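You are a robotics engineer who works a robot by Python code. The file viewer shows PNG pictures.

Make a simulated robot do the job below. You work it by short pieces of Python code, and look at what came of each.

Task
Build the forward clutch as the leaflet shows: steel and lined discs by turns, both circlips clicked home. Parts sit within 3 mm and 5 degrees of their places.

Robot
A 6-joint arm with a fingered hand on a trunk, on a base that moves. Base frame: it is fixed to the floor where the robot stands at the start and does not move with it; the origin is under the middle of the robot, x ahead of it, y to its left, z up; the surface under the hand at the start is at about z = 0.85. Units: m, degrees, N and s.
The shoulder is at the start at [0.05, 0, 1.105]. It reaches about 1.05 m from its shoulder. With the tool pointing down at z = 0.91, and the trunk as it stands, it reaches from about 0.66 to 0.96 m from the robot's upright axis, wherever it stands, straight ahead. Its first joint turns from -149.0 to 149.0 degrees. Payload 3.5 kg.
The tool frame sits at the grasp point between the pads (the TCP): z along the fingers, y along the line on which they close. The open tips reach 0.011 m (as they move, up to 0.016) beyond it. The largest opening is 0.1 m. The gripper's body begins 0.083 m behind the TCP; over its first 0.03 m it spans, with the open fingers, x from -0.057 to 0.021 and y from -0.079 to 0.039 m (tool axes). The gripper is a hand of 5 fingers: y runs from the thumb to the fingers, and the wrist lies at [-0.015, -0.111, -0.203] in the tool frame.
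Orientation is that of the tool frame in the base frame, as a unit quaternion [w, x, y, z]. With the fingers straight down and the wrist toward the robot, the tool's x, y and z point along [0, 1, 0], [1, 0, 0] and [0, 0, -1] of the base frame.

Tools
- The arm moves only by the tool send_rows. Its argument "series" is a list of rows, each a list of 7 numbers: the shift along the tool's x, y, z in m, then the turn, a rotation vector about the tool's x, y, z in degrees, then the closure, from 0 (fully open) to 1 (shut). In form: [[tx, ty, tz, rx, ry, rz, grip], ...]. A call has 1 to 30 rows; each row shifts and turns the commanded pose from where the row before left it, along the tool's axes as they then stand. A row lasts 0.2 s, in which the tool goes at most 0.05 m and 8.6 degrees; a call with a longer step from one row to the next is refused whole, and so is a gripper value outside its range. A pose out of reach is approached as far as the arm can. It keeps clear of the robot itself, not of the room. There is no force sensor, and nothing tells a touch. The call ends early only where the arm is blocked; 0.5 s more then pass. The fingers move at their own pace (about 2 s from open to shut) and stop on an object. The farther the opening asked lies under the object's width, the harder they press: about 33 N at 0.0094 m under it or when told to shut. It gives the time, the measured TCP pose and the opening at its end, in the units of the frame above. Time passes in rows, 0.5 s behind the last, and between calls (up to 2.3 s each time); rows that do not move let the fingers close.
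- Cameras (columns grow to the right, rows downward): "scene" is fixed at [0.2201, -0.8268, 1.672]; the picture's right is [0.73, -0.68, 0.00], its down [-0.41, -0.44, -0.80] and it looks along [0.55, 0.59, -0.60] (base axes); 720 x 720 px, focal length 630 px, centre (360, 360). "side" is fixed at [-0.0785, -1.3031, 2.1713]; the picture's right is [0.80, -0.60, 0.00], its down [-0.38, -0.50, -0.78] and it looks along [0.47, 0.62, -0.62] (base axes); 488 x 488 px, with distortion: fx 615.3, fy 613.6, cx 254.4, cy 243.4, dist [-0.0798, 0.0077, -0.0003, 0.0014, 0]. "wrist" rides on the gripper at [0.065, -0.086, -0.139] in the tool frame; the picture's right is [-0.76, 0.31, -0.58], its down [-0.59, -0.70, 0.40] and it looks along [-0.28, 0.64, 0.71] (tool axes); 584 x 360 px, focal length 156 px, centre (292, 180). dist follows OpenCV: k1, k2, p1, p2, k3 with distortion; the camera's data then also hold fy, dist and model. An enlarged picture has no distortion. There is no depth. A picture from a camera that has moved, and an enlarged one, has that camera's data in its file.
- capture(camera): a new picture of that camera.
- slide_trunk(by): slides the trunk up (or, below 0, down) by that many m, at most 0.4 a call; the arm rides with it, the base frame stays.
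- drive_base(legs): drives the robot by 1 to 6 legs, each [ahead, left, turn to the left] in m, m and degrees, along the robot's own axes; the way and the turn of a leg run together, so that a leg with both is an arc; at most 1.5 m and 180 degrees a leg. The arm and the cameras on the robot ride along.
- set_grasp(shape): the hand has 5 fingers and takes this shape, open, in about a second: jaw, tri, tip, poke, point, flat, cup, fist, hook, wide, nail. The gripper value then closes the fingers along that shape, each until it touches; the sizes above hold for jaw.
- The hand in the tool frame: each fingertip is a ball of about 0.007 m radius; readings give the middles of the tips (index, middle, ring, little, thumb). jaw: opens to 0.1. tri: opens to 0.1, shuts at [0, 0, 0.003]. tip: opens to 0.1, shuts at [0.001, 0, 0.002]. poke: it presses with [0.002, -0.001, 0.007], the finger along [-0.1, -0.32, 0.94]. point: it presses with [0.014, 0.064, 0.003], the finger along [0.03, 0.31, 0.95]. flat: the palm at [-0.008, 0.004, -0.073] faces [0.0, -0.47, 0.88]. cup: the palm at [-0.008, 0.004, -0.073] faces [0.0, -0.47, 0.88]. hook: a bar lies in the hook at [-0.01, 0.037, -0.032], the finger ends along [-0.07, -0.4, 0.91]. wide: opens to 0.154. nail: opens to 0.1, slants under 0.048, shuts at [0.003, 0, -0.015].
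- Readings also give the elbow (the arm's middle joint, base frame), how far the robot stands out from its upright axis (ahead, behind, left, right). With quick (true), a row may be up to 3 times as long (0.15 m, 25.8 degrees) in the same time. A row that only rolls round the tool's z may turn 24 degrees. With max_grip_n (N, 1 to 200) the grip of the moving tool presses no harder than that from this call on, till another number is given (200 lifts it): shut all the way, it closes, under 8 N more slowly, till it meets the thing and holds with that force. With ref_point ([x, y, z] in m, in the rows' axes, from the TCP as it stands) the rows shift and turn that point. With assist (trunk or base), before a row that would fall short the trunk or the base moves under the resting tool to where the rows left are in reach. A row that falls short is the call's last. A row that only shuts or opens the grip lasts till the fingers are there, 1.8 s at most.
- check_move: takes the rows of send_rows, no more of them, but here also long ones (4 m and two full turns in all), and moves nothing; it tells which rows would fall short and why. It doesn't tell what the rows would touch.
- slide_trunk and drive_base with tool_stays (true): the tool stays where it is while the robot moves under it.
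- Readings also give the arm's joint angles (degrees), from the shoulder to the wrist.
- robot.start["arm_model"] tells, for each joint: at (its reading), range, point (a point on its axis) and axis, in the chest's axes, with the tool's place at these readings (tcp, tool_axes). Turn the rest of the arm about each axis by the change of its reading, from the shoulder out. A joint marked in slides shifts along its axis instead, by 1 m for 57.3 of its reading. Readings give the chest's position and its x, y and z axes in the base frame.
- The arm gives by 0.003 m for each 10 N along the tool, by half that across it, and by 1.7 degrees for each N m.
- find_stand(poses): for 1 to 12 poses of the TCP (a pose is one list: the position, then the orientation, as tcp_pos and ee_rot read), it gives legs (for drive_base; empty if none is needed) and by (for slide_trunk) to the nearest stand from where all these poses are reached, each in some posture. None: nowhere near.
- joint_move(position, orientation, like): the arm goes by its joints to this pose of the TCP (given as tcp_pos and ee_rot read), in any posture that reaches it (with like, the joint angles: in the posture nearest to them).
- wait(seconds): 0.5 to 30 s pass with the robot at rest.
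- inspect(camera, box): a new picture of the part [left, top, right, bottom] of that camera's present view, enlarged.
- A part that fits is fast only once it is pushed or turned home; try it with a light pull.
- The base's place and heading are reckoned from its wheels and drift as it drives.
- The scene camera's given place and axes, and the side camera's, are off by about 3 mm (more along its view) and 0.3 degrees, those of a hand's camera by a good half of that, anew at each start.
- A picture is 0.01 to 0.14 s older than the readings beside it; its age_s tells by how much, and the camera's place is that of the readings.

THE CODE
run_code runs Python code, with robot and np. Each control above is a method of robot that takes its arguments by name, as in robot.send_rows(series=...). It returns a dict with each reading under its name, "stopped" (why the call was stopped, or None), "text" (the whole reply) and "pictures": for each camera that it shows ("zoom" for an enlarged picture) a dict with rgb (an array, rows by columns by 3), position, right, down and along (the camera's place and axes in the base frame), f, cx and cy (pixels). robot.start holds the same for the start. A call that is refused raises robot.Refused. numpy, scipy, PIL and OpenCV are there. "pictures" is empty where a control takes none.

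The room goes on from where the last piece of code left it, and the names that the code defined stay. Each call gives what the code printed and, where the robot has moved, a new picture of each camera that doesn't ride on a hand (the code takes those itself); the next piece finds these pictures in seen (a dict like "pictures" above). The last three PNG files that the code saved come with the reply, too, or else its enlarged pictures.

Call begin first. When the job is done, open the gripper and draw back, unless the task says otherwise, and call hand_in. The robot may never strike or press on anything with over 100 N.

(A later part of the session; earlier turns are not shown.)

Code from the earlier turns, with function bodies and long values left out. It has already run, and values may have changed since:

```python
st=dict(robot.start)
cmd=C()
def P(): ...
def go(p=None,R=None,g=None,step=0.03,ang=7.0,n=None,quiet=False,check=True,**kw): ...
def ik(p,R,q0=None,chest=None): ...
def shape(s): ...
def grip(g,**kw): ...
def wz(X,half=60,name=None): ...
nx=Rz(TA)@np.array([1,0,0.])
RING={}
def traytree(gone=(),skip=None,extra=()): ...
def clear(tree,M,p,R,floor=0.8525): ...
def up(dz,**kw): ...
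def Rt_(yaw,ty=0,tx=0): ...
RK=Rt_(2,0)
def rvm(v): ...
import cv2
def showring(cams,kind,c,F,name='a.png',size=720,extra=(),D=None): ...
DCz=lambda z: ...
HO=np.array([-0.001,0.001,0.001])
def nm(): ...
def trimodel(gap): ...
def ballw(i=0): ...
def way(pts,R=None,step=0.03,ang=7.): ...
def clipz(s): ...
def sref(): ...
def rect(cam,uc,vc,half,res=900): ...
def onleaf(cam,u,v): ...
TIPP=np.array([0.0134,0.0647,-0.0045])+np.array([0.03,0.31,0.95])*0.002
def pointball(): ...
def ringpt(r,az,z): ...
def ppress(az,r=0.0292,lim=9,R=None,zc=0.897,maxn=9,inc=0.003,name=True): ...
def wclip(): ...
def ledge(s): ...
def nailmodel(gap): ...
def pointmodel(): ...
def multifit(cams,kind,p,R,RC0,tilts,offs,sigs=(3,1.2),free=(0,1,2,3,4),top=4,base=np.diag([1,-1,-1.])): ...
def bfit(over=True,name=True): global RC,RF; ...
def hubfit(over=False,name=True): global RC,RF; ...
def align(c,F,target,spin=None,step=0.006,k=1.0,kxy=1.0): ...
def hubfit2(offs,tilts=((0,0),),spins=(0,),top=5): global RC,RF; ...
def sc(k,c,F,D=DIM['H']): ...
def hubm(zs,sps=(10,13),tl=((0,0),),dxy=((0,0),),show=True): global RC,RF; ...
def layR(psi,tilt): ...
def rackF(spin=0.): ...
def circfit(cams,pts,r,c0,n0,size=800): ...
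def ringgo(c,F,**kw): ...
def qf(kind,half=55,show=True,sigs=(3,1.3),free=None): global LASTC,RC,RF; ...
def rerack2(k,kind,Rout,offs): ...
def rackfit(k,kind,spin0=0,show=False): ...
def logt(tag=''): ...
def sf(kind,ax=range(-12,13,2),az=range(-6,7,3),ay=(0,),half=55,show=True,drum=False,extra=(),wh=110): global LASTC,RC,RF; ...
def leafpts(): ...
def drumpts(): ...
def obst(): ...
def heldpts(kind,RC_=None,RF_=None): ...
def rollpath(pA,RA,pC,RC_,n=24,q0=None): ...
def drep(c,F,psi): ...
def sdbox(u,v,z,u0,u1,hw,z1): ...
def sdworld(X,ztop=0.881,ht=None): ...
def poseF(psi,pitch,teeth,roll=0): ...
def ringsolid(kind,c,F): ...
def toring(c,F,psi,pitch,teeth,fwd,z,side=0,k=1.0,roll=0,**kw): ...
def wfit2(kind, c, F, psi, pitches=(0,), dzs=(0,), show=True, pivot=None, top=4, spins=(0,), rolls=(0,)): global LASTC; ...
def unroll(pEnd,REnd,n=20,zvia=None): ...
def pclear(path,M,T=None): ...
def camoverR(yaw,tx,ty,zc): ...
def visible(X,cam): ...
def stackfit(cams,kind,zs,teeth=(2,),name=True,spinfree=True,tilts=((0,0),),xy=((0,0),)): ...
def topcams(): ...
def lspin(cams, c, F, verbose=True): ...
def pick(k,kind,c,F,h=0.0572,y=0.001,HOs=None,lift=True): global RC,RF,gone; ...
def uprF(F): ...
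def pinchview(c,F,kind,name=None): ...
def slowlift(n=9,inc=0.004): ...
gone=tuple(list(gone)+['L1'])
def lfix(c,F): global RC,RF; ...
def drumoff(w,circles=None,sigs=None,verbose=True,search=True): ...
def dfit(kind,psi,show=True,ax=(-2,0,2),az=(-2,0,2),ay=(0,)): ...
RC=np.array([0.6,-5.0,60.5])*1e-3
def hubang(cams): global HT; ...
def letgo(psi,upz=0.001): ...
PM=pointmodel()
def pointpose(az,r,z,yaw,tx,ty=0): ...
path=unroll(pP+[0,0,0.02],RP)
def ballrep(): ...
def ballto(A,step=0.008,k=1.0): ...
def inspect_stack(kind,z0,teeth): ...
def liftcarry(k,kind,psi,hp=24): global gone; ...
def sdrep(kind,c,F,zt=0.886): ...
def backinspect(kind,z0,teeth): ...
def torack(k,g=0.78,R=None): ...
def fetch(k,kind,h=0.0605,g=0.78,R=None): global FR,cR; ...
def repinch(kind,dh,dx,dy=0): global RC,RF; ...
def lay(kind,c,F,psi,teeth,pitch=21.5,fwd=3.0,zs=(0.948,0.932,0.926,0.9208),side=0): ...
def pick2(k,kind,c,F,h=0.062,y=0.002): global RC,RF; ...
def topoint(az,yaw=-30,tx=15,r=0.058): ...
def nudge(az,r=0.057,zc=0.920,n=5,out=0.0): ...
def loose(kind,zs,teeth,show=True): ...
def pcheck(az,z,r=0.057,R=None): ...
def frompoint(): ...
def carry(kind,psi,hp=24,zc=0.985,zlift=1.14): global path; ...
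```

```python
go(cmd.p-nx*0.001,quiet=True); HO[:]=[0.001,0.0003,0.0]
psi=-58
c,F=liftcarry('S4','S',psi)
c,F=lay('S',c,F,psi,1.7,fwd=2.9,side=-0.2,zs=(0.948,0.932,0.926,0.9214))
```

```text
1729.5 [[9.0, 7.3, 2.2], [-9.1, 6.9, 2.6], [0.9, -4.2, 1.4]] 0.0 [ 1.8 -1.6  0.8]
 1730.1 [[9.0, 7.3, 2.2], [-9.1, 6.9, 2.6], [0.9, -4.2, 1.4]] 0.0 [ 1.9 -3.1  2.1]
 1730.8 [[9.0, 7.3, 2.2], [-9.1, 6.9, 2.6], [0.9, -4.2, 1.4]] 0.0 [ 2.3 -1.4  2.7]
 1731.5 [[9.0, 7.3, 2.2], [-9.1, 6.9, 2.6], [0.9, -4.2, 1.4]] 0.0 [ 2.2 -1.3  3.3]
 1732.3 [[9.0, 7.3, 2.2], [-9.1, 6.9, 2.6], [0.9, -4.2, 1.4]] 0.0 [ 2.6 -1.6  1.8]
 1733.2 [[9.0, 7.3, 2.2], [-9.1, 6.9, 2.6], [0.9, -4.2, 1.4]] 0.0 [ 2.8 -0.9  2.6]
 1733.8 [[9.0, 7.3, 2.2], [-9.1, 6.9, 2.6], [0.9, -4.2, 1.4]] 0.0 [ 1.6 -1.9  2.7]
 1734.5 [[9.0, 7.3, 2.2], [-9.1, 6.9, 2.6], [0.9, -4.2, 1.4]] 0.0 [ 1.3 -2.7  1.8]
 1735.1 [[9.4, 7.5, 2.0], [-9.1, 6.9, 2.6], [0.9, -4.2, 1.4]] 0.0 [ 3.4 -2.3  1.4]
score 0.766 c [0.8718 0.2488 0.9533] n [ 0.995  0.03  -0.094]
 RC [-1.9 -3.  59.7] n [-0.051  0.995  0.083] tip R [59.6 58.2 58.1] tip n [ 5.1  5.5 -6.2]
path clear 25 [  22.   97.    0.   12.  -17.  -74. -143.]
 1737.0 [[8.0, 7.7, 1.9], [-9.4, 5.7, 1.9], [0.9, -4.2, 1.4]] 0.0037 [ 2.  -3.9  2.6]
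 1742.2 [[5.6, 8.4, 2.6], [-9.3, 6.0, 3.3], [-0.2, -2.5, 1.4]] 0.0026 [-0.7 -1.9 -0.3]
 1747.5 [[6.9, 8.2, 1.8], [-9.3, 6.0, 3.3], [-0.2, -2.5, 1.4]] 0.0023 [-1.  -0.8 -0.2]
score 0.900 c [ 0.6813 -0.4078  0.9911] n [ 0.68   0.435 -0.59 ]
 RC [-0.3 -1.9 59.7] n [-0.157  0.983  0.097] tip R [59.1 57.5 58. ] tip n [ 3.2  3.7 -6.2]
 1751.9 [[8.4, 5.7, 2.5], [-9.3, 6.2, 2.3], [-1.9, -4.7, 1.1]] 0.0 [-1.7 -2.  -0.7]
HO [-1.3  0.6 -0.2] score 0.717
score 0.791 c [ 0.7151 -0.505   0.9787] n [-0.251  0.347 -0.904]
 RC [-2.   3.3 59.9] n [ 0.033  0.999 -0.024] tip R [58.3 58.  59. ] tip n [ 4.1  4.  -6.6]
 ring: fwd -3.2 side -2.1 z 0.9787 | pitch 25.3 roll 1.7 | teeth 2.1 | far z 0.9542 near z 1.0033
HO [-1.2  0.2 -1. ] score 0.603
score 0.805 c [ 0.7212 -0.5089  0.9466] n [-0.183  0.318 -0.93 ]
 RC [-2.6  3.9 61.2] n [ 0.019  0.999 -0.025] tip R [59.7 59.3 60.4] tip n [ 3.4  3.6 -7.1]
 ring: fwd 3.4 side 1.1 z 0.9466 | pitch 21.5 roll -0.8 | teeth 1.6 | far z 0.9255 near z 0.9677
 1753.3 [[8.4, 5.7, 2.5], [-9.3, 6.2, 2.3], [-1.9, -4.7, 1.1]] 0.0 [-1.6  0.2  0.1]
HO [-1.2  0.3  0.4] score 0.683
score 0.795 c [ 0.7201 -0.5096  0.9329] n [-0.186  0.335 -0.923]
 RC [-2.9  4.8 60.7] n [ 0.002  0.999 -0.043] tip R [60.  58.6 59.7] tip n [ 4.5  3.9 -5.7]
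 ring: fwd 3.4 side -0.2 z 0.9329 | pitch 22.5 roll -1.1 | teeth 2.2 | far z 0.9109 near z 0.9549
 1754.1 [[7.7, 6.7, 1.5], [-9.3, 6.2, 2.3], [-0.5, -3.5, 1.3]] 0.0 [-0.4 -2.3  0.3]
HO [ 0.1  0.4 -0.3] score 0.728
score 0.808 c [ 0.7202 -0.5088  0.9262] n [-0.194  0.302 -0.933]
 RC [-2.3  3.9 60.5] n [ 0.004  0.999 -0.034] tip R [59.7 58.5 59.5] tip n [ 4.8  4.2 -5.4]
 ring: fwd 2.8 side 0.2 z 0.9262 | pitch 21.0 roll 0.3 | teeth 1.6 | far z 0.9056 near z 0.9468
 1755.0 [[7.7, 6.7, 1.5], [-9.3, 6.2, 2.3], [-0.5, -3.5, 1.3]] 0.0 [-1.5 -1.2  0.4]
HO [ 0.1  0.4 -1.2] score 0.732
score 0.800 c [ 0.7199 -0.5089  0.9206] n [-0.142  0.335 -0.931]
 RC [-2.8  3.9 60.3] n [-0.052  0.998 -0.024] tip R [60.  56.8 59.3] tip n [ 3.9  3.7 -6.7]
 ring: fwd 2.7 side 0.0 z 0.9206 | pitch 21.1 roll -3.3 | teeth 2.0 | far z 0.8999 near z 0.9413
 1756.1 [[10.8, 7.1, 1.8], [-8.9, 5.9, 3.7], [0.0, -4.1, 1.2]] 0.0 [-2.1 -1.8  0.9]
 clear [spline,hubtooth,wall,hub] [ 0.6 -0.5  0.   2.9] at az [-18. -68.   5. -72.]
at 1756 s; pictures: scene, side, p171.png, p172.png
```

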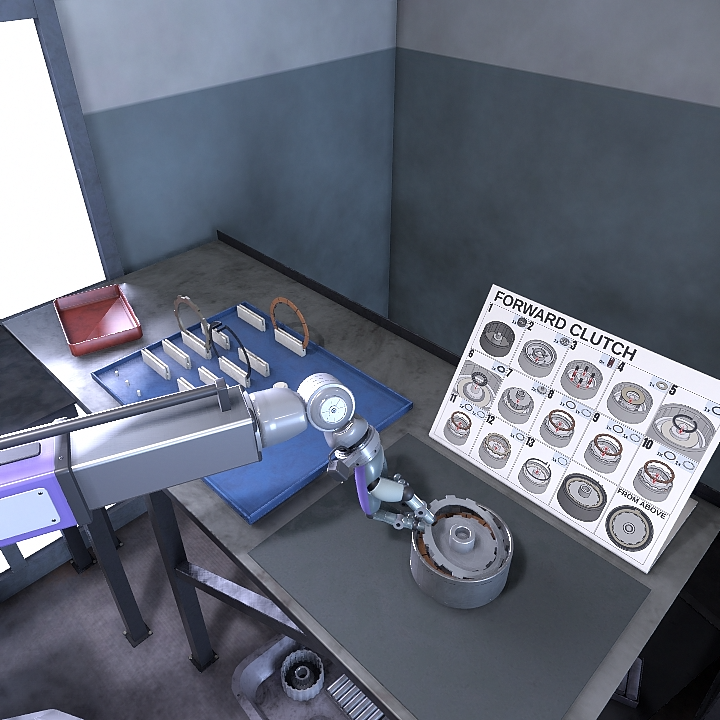

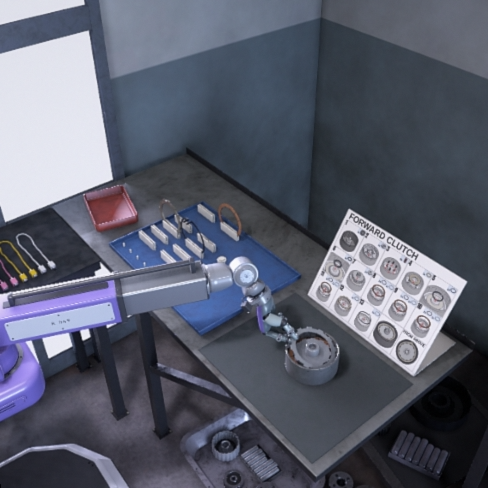

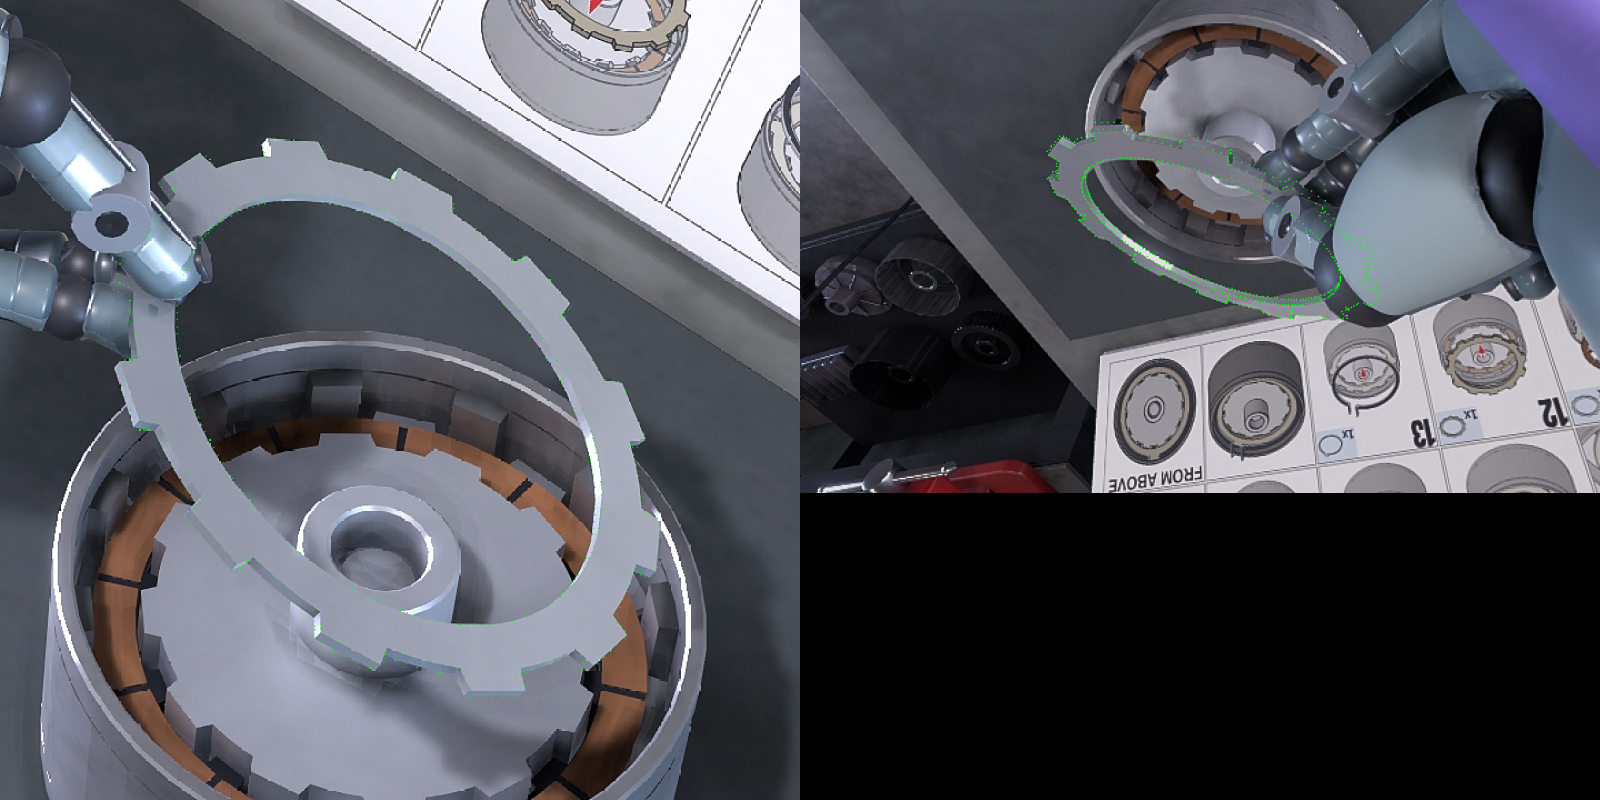

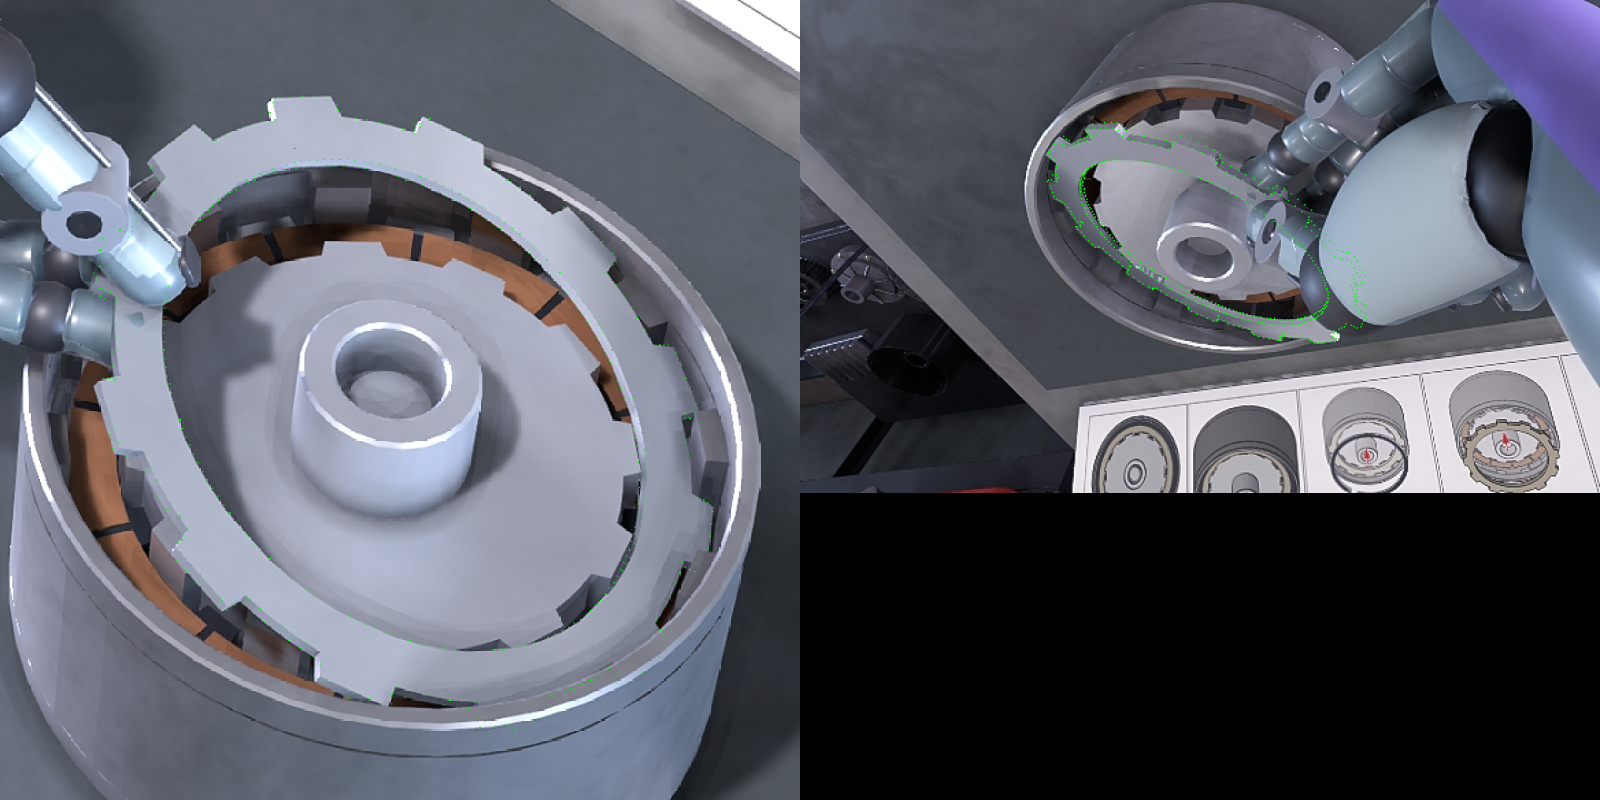

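```python
cams=letgo(psi,upz=0.003)
```

```text
1757.4 [[9.6, 11.7, 3.5], [-10.1, 12.5, 1.7], [0.1, -9.6, 1.5]] 0.0142 [-0.8 -1.9  0.2]
 1761.7 [[8.5, 11.9, 3.2], [-8.8, 9.9, 3.8], [-0.2, -10.7, 2.9]] 0.0093 [ 0.3 -0.1  1.9]
HO [-1.   1.5 -0.5] score 0.821
at 1762 s; pictures: scene, side, p173.png
```

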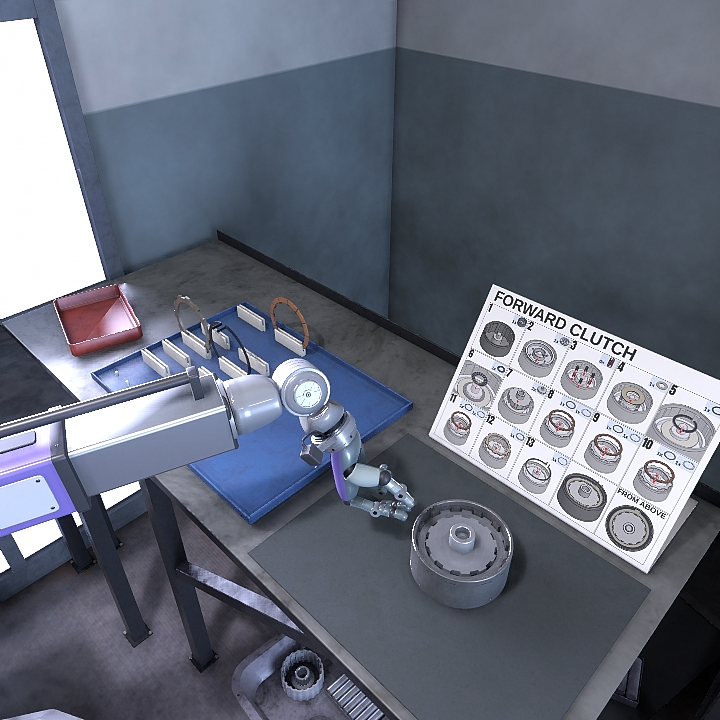

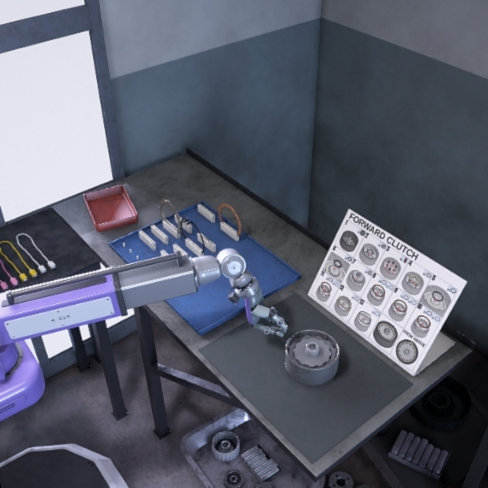

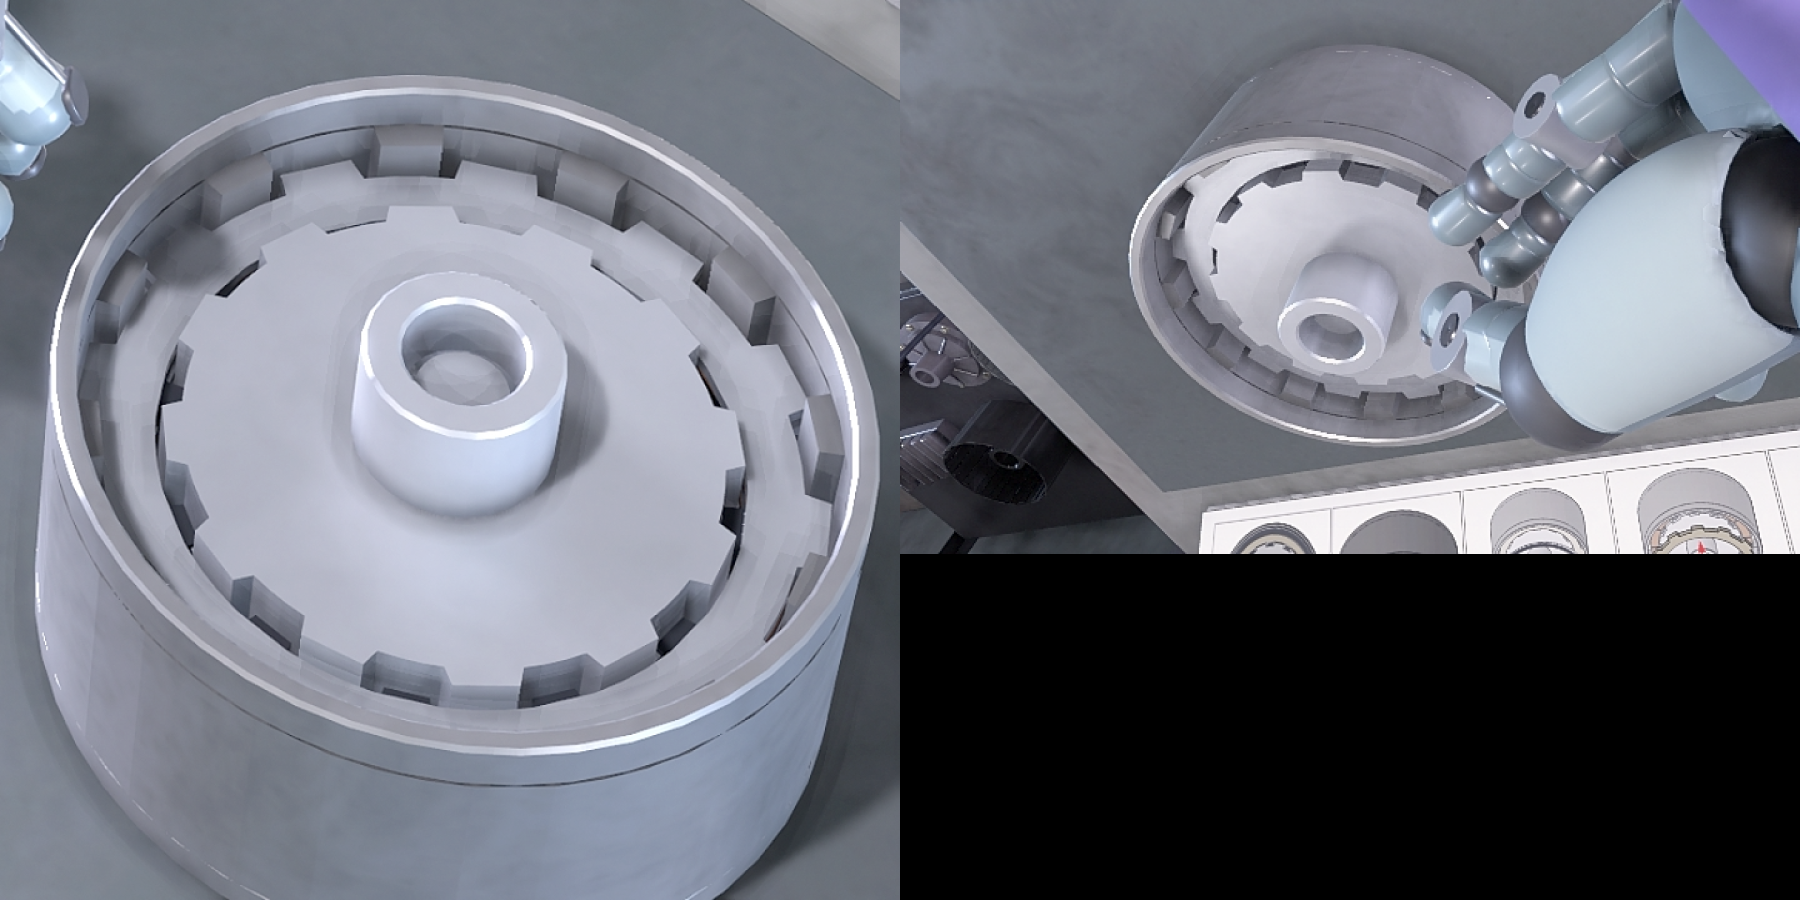

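```python
r=backinspect('S',0.8978,(0,2,4))
```

```text
HO [-0.8  0.  -0.1] score 0.818
score 0.89 off -0.0 0.6 z 0.8976 tilt 0.1 -0.1 teeth 1.8
hub teeth 16.2 off [-0.2  0.4]
at 1769 s; pictures: scene, side, p174.png
```

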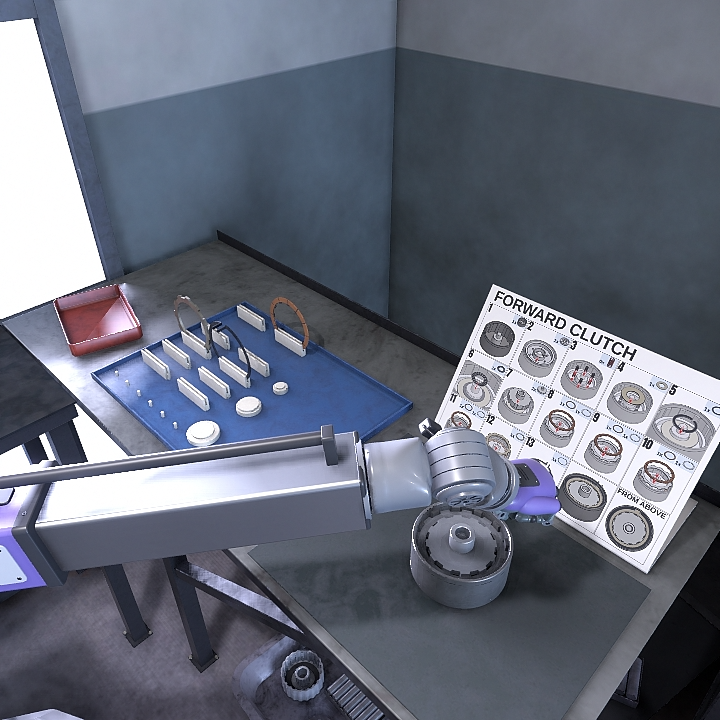

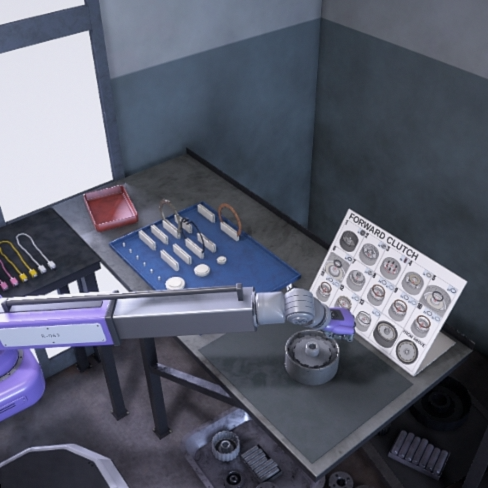

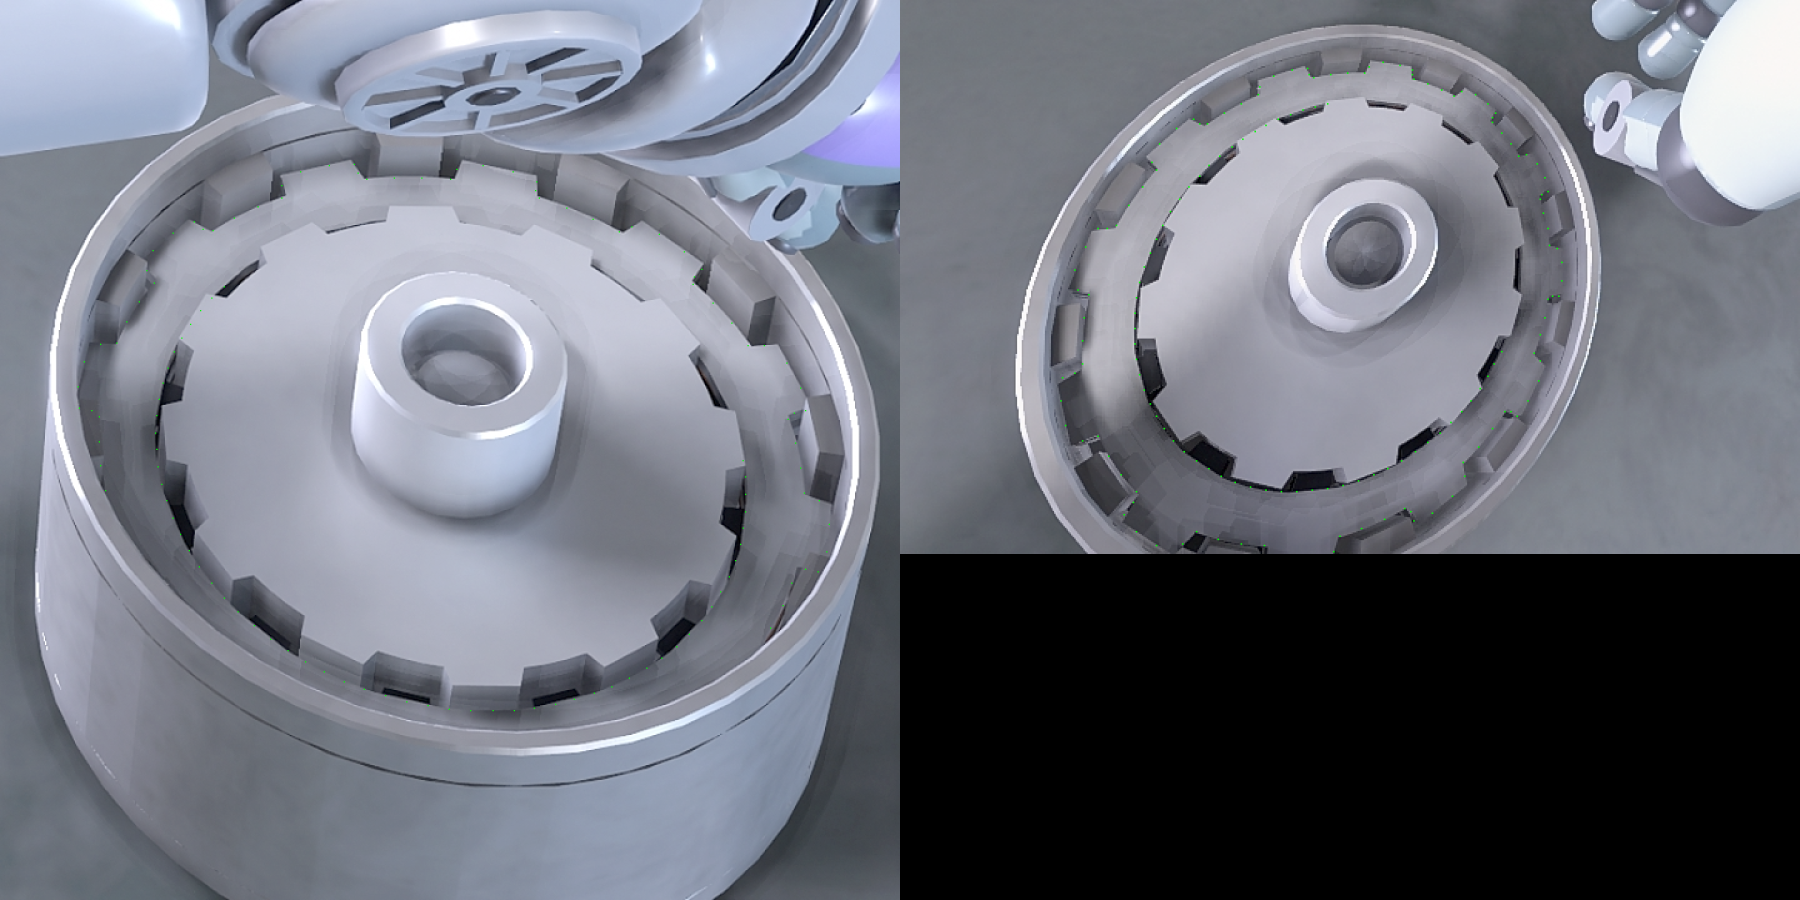

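```python
for lean in (0,10,20,30):
    R=rvm(nx*lean)@RK
    for dz in (0.05,0.0):
        p=RING['L4']-R@np.array([0,0.002,0.063])-R[:,2]*dz
        print(lean,dz,p.round(3),ik(p,R))
```

```text
0 0.05 [0.878 0.108 1.028] (array([-12.5977,  99.0324,   0.    ,  18.3185,  -7.2082, -62.6705,  11.656 ]), array([134.4023,  38.9676,   0.6815, 156.7918,  52.3295, 160.344 ]), np.float64(3.3498225769700216e-30))
0 0.0 [0.878 0.108 0.978] (array([-12.5894,  95.4647,   0.    ,  17.9569,  -7.4559, -59.131 ,  12.1676]), array([134.4106,  42.5353,   1.0431, 156.5441,  55.869 , 159.8324]), np.float64(5.5839762273256735e-30))
10 0.05 [0.879 0.089 1.026] (array([ -8.6554,  98.6032,   0.    ,  17.7958,   4.4251, -60.7054,   9.0155]), array([138.3446,  39.3968,   1.2042, 159.5749,  54.2946, 162.9845]), np.float64(4.26291749568918e-30))
10 0.0 [0.878 0.097 0.977] (array([ -9.2785,  95.0387,   0.    ,  17.5199,   4.1396, -57.1047,   9.4253]), array([137.7215,  42.9613,   1.4801, 159.8604,  57.8953, 162.5747]), np.float64(1.4046991913125768e-30))
20 0.05 [0.879 0.07  1.021] (array([ -4.8041,  97.4454,   0.    ,  17.4222,  16.415 , -59.2155,   5.8634]), array([142.1959,  40.5546,   1.5778, 147.585 ,  55.7845, 166.1366]), np.float64(6.384649180772758e-31))
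20 0.0 [0.879 0.087 0.974] (array([ -6.0535,  94.0112,   0.    ,  17.2105,  16.1429, -55.5704,   6.1374]), array([140.9465,  43.9888,   1.7895, 147.8571,  59.4296, 165.8626]), np.float64(3.7705211209840256e-30))
30 0.05 [0.88  0.052 1.012] (array([ -1.2007,  95.5934,   0.    ,  17.2131,  28.5939, -58.2995,   2.3334]), array([145.7993,  42.4066,   1.7869, 135.4061,  56.7005, 169.6666]), np.float64(6.851925649574125e-30))
30 0.0 [0.879 0.077 0.969] (array([ -3.0376,  92.412 ,   0.    ,  17.041 ,  28.4045, -54.6294,   2.4445]), array([143.9624,  45.588 ,   1.959 , 135.5955,  60.3706, 169.5555]), np.float64(1.056866139173749e-29))
at 1769 s; pictures: none, as the robot has not moved
```

```python
c,F=fetch('L4','L',h=0.063,g=0.78)
print(np.round(st['joint angles'],1))
```

```text
hand off [ 2.7 -3.4  1.8] score 0.763
ring c [0.8799 0.1089 0.9147] n [ 0.999  0.039 -0.003] score 0.703 {}
in tool [  5.2  -4.3 100. ] HO [ 0.7 -1.   2.3] tilt -0.2 twist 0.2 spin 0.0
 groove phase 2.3 strength 7.7
in tool [ 4.8 -1.3 89.4] HO [-0.  -0.7  0.9]
in tool [ 3.1 -0.3 75.6] HO [ 0.1 -0.4  1.5]
in tool [ 2.5  1.3 71.4] HO [-0.6 -0.7  3.3]
offs [[1.6, -2.5, 2.1], [1.5, -2.0, 1.7], [0.2, -2.1, 4.6]] errs [3.7 2.4 0.4 2.7 3.3]
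 1783.8 [[8.6, 7.1, 2.4], [-9.2, 8.3, 2.6], [1.6, -3.8, 0.8]] 0.0002 [ 3.1 -5.   0.9]
score 0.692 c [0.8827 0.1114 0.913 ] n [ 0.999  0.044 -0.012]
 RC [ 2.4  4.7 63.5] n [0.014 1.    0.014] tip R [61.4 62.  62.6] tip n [ 1.6  2.5 -9.4]
true tips R [59.4 60.1 60.6]
lean at top 1.3 mm read h 61.4
[-12.2  95.5   0.   17.9  -7.4 -58.8  12.5]
at 1784 s; pictures: scene, side, p175.png
```

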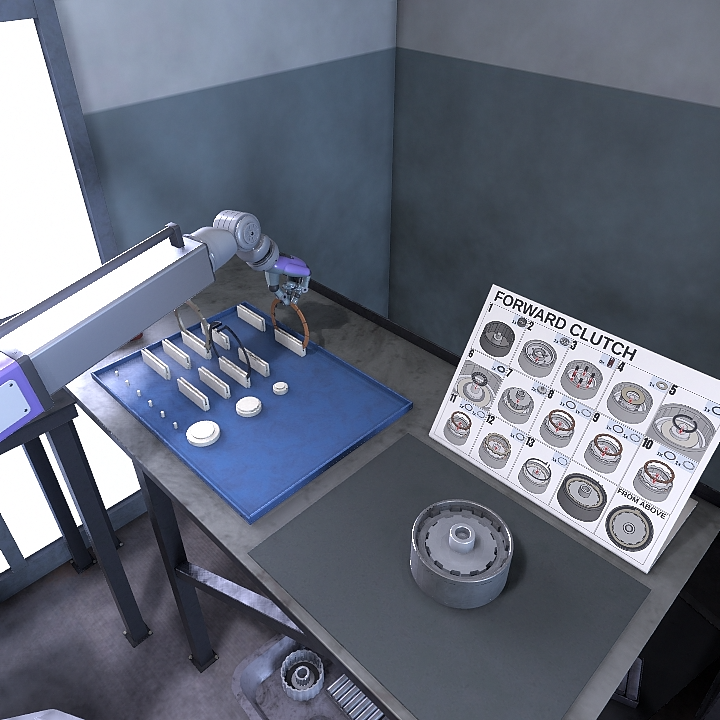

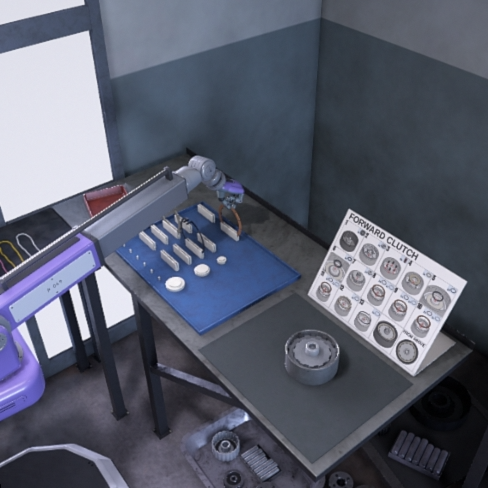

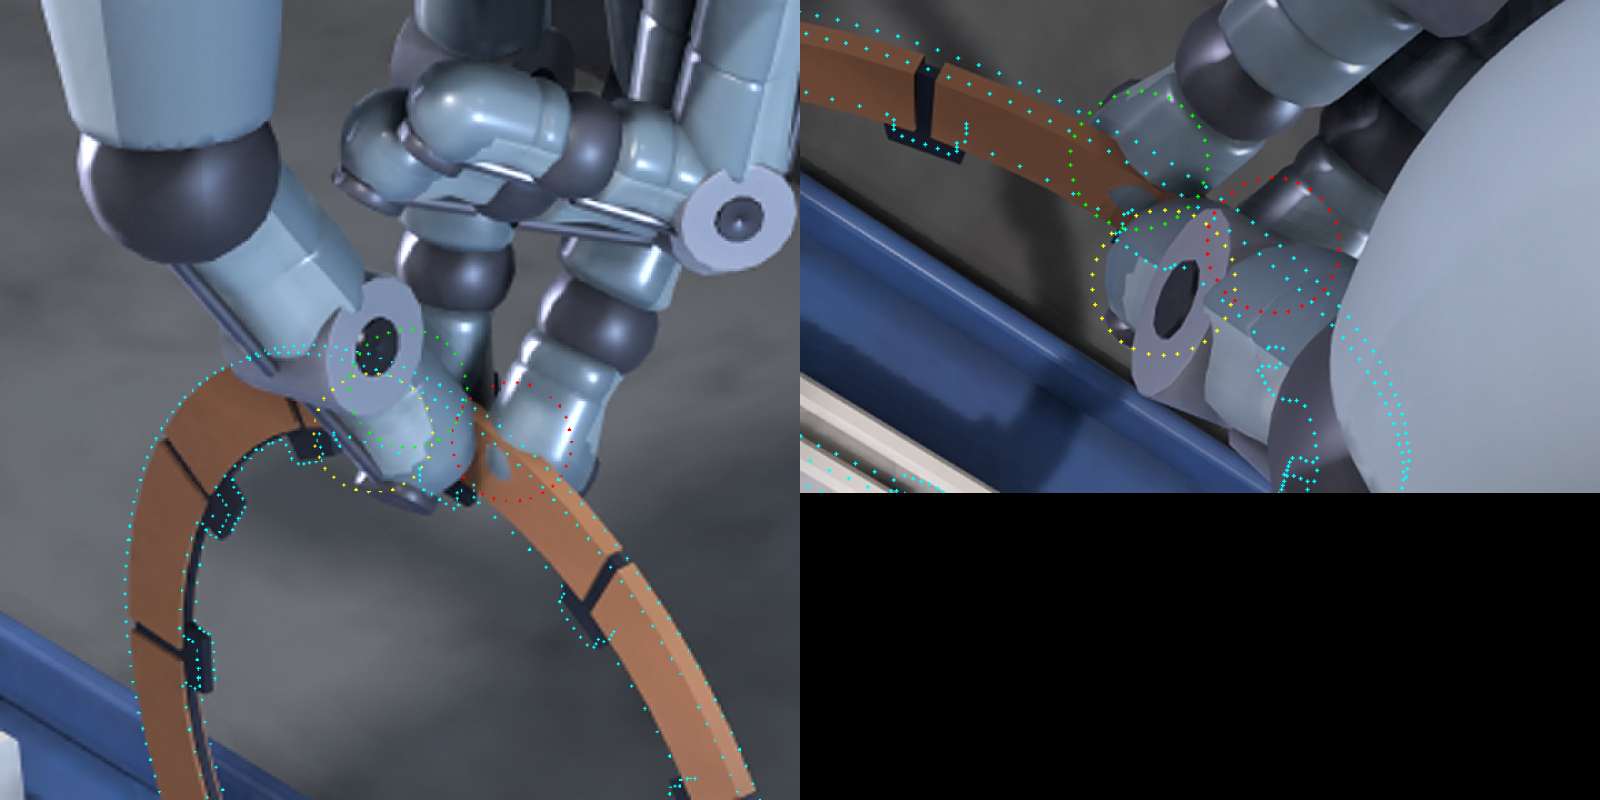

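```python
go(cmd.p-nx*0.0008,quiet=True); logt()
ok=slowlift(); print(ok)
c,F=sf('L',show=False); pinchview(c,F,'L')
```

```text
1784.5 [[8.6, 7.1, 2.4], [-9.2, 8.3, 2.6], [1.6, -3.8, 0.8]] 0.0002 [ 3.6 -3.8  2.8]
 1785.5 [[9.5, 7.4, 2.1], [-9.2, 8.3, 2.6], [2.0, -3.7, 0.5]] 0.0002 [ 1.8 -1.8  2.7]
 1786.3 [[9.5, 7.4, 2.1], [-9.2, 8.3, 2.6], [2.0, -3.7, 0.5]] 0.0002 [ 2.  -2.8  1.7]
 1786.9 [[9.0, 6.4, 1.8], [-8.4, 7.7, 2.6], [2.0, -3.7, 0.5]] 0.0002 [ 2.  -4.5  0.8]
 1787.9 [[9.0, 6.4, 1.8], [-8.4, 7.7, 2.6], [2.0, -3.7, 0.5]] 0.0002 [ 2.2 -3.7  1.9]
 1788.6 [[8.8, 8.1, 1.4], [-8.4, 7.7, 2.6], [2.0, -3.7, 0.5]] 0.0002 [ 1.8 -2.3  2.4]
 1789.3 [[8.8, 8.1, 1.4], [-8.4, 7.7, 2.6], [2.0, -3.7, 0.5]] 0.0002 [ 3.1 -3.3  2.6]
 1790.0 [[8.8, 8.1, 1.4], [-8.4, 7.7, 2.6], [2.0, -3.7, 0.5]] 0.0002 [ 2.  -3.9  1.6]
 1790.8 [[8.2, 8.1, 3.2], [-8.3, 6.4, 3.1], [2.3, -2.8, -0.3]] 0.0003 [ 2.2 -3.8  1.3]
 1791.6 [[8.2, 8.1, 3.2], [-8.3, 6.4, 3.1], [2.3, -2.8, -0.3]] 0.0003 [ 1.1 -3.6  1.1]
True
score 0.747 c [0.8745 0.1114 0.9501] n [ 0.99  -0.051 -0.135]
 RC [ 1.8 -1.6 62.5] n [-0.081  0.987  0.137] tip R [60.5 60.8 62.1] tip n [ 1.   0.6 -9.8]
true tips R [58.5 58.9 60.1]
at 1792 s; pictures: scene, side, p176.png
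```

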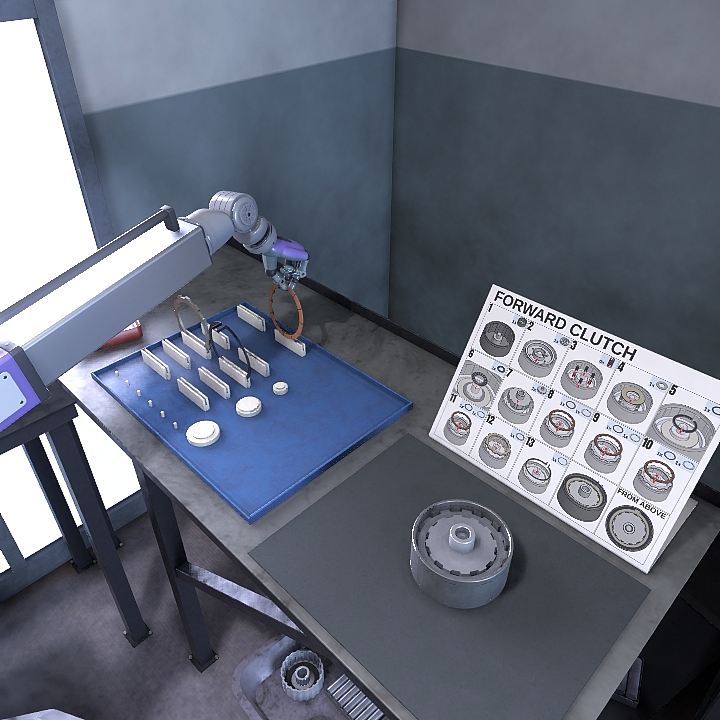

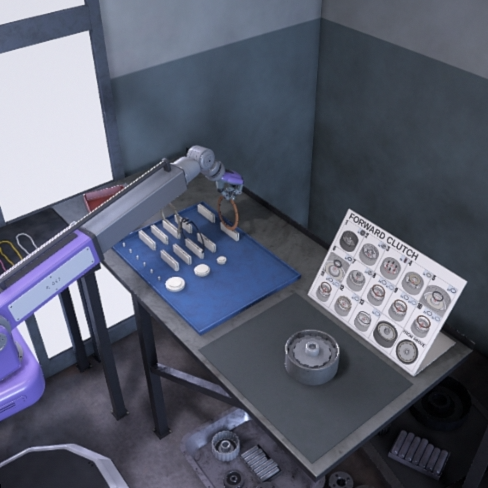

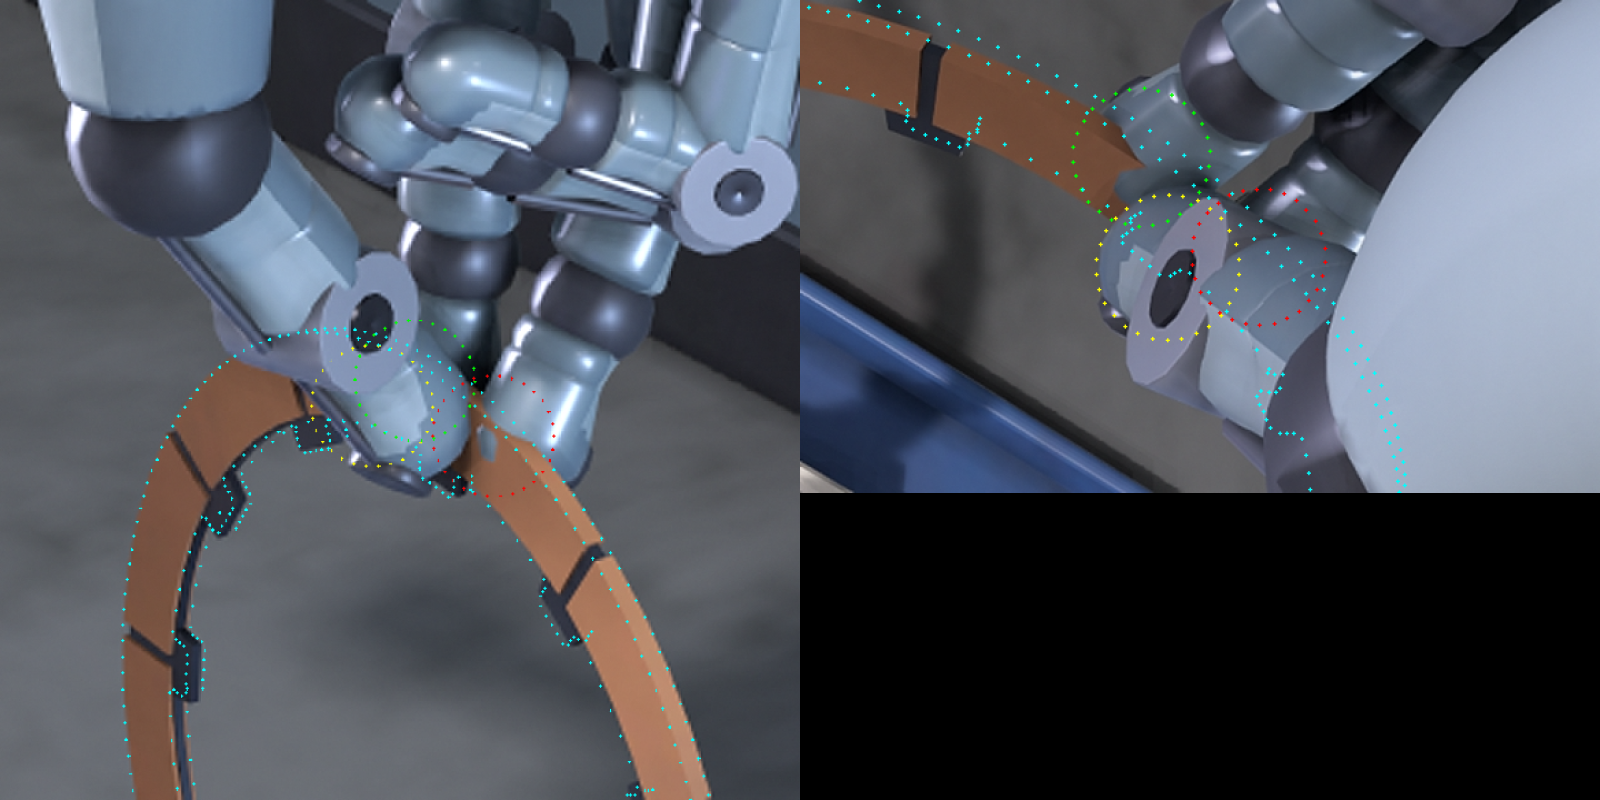

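```python
import os,glob
from PIL import Image
print(os.getcwd())
fs=sorted(glob.glob('p1[3-7]*.png'),key=lambda s:int(s[1:-4]))
ims=[]
for f in fs:
    if int(f[1:-4])<140: continue
    im=Image.open(f).convert('RGB'); im.thumbnail((320,160)); a=np.zeros((170,320,3),np.uint8); b=np.array(im); a[:b.shape[0],:b.shape[1]]=b
    cv2.putText(a,f,(2,165),cv2.FONT_HERSHEY_SIMPLEX,0.5,(255,255,0),1); ims.append(a)
while len(ims)%5: ims.append(np.zeros((170,320,3),np.uint8))
G=np.vstack([np.hstack(ims[i:i+5]) for i in range(0,len(ims),5)]); Image.fromarray(G).save('idx.png')
```

```text
/workdir/runs/start0
at 1792 s; pictures: idx.png
```

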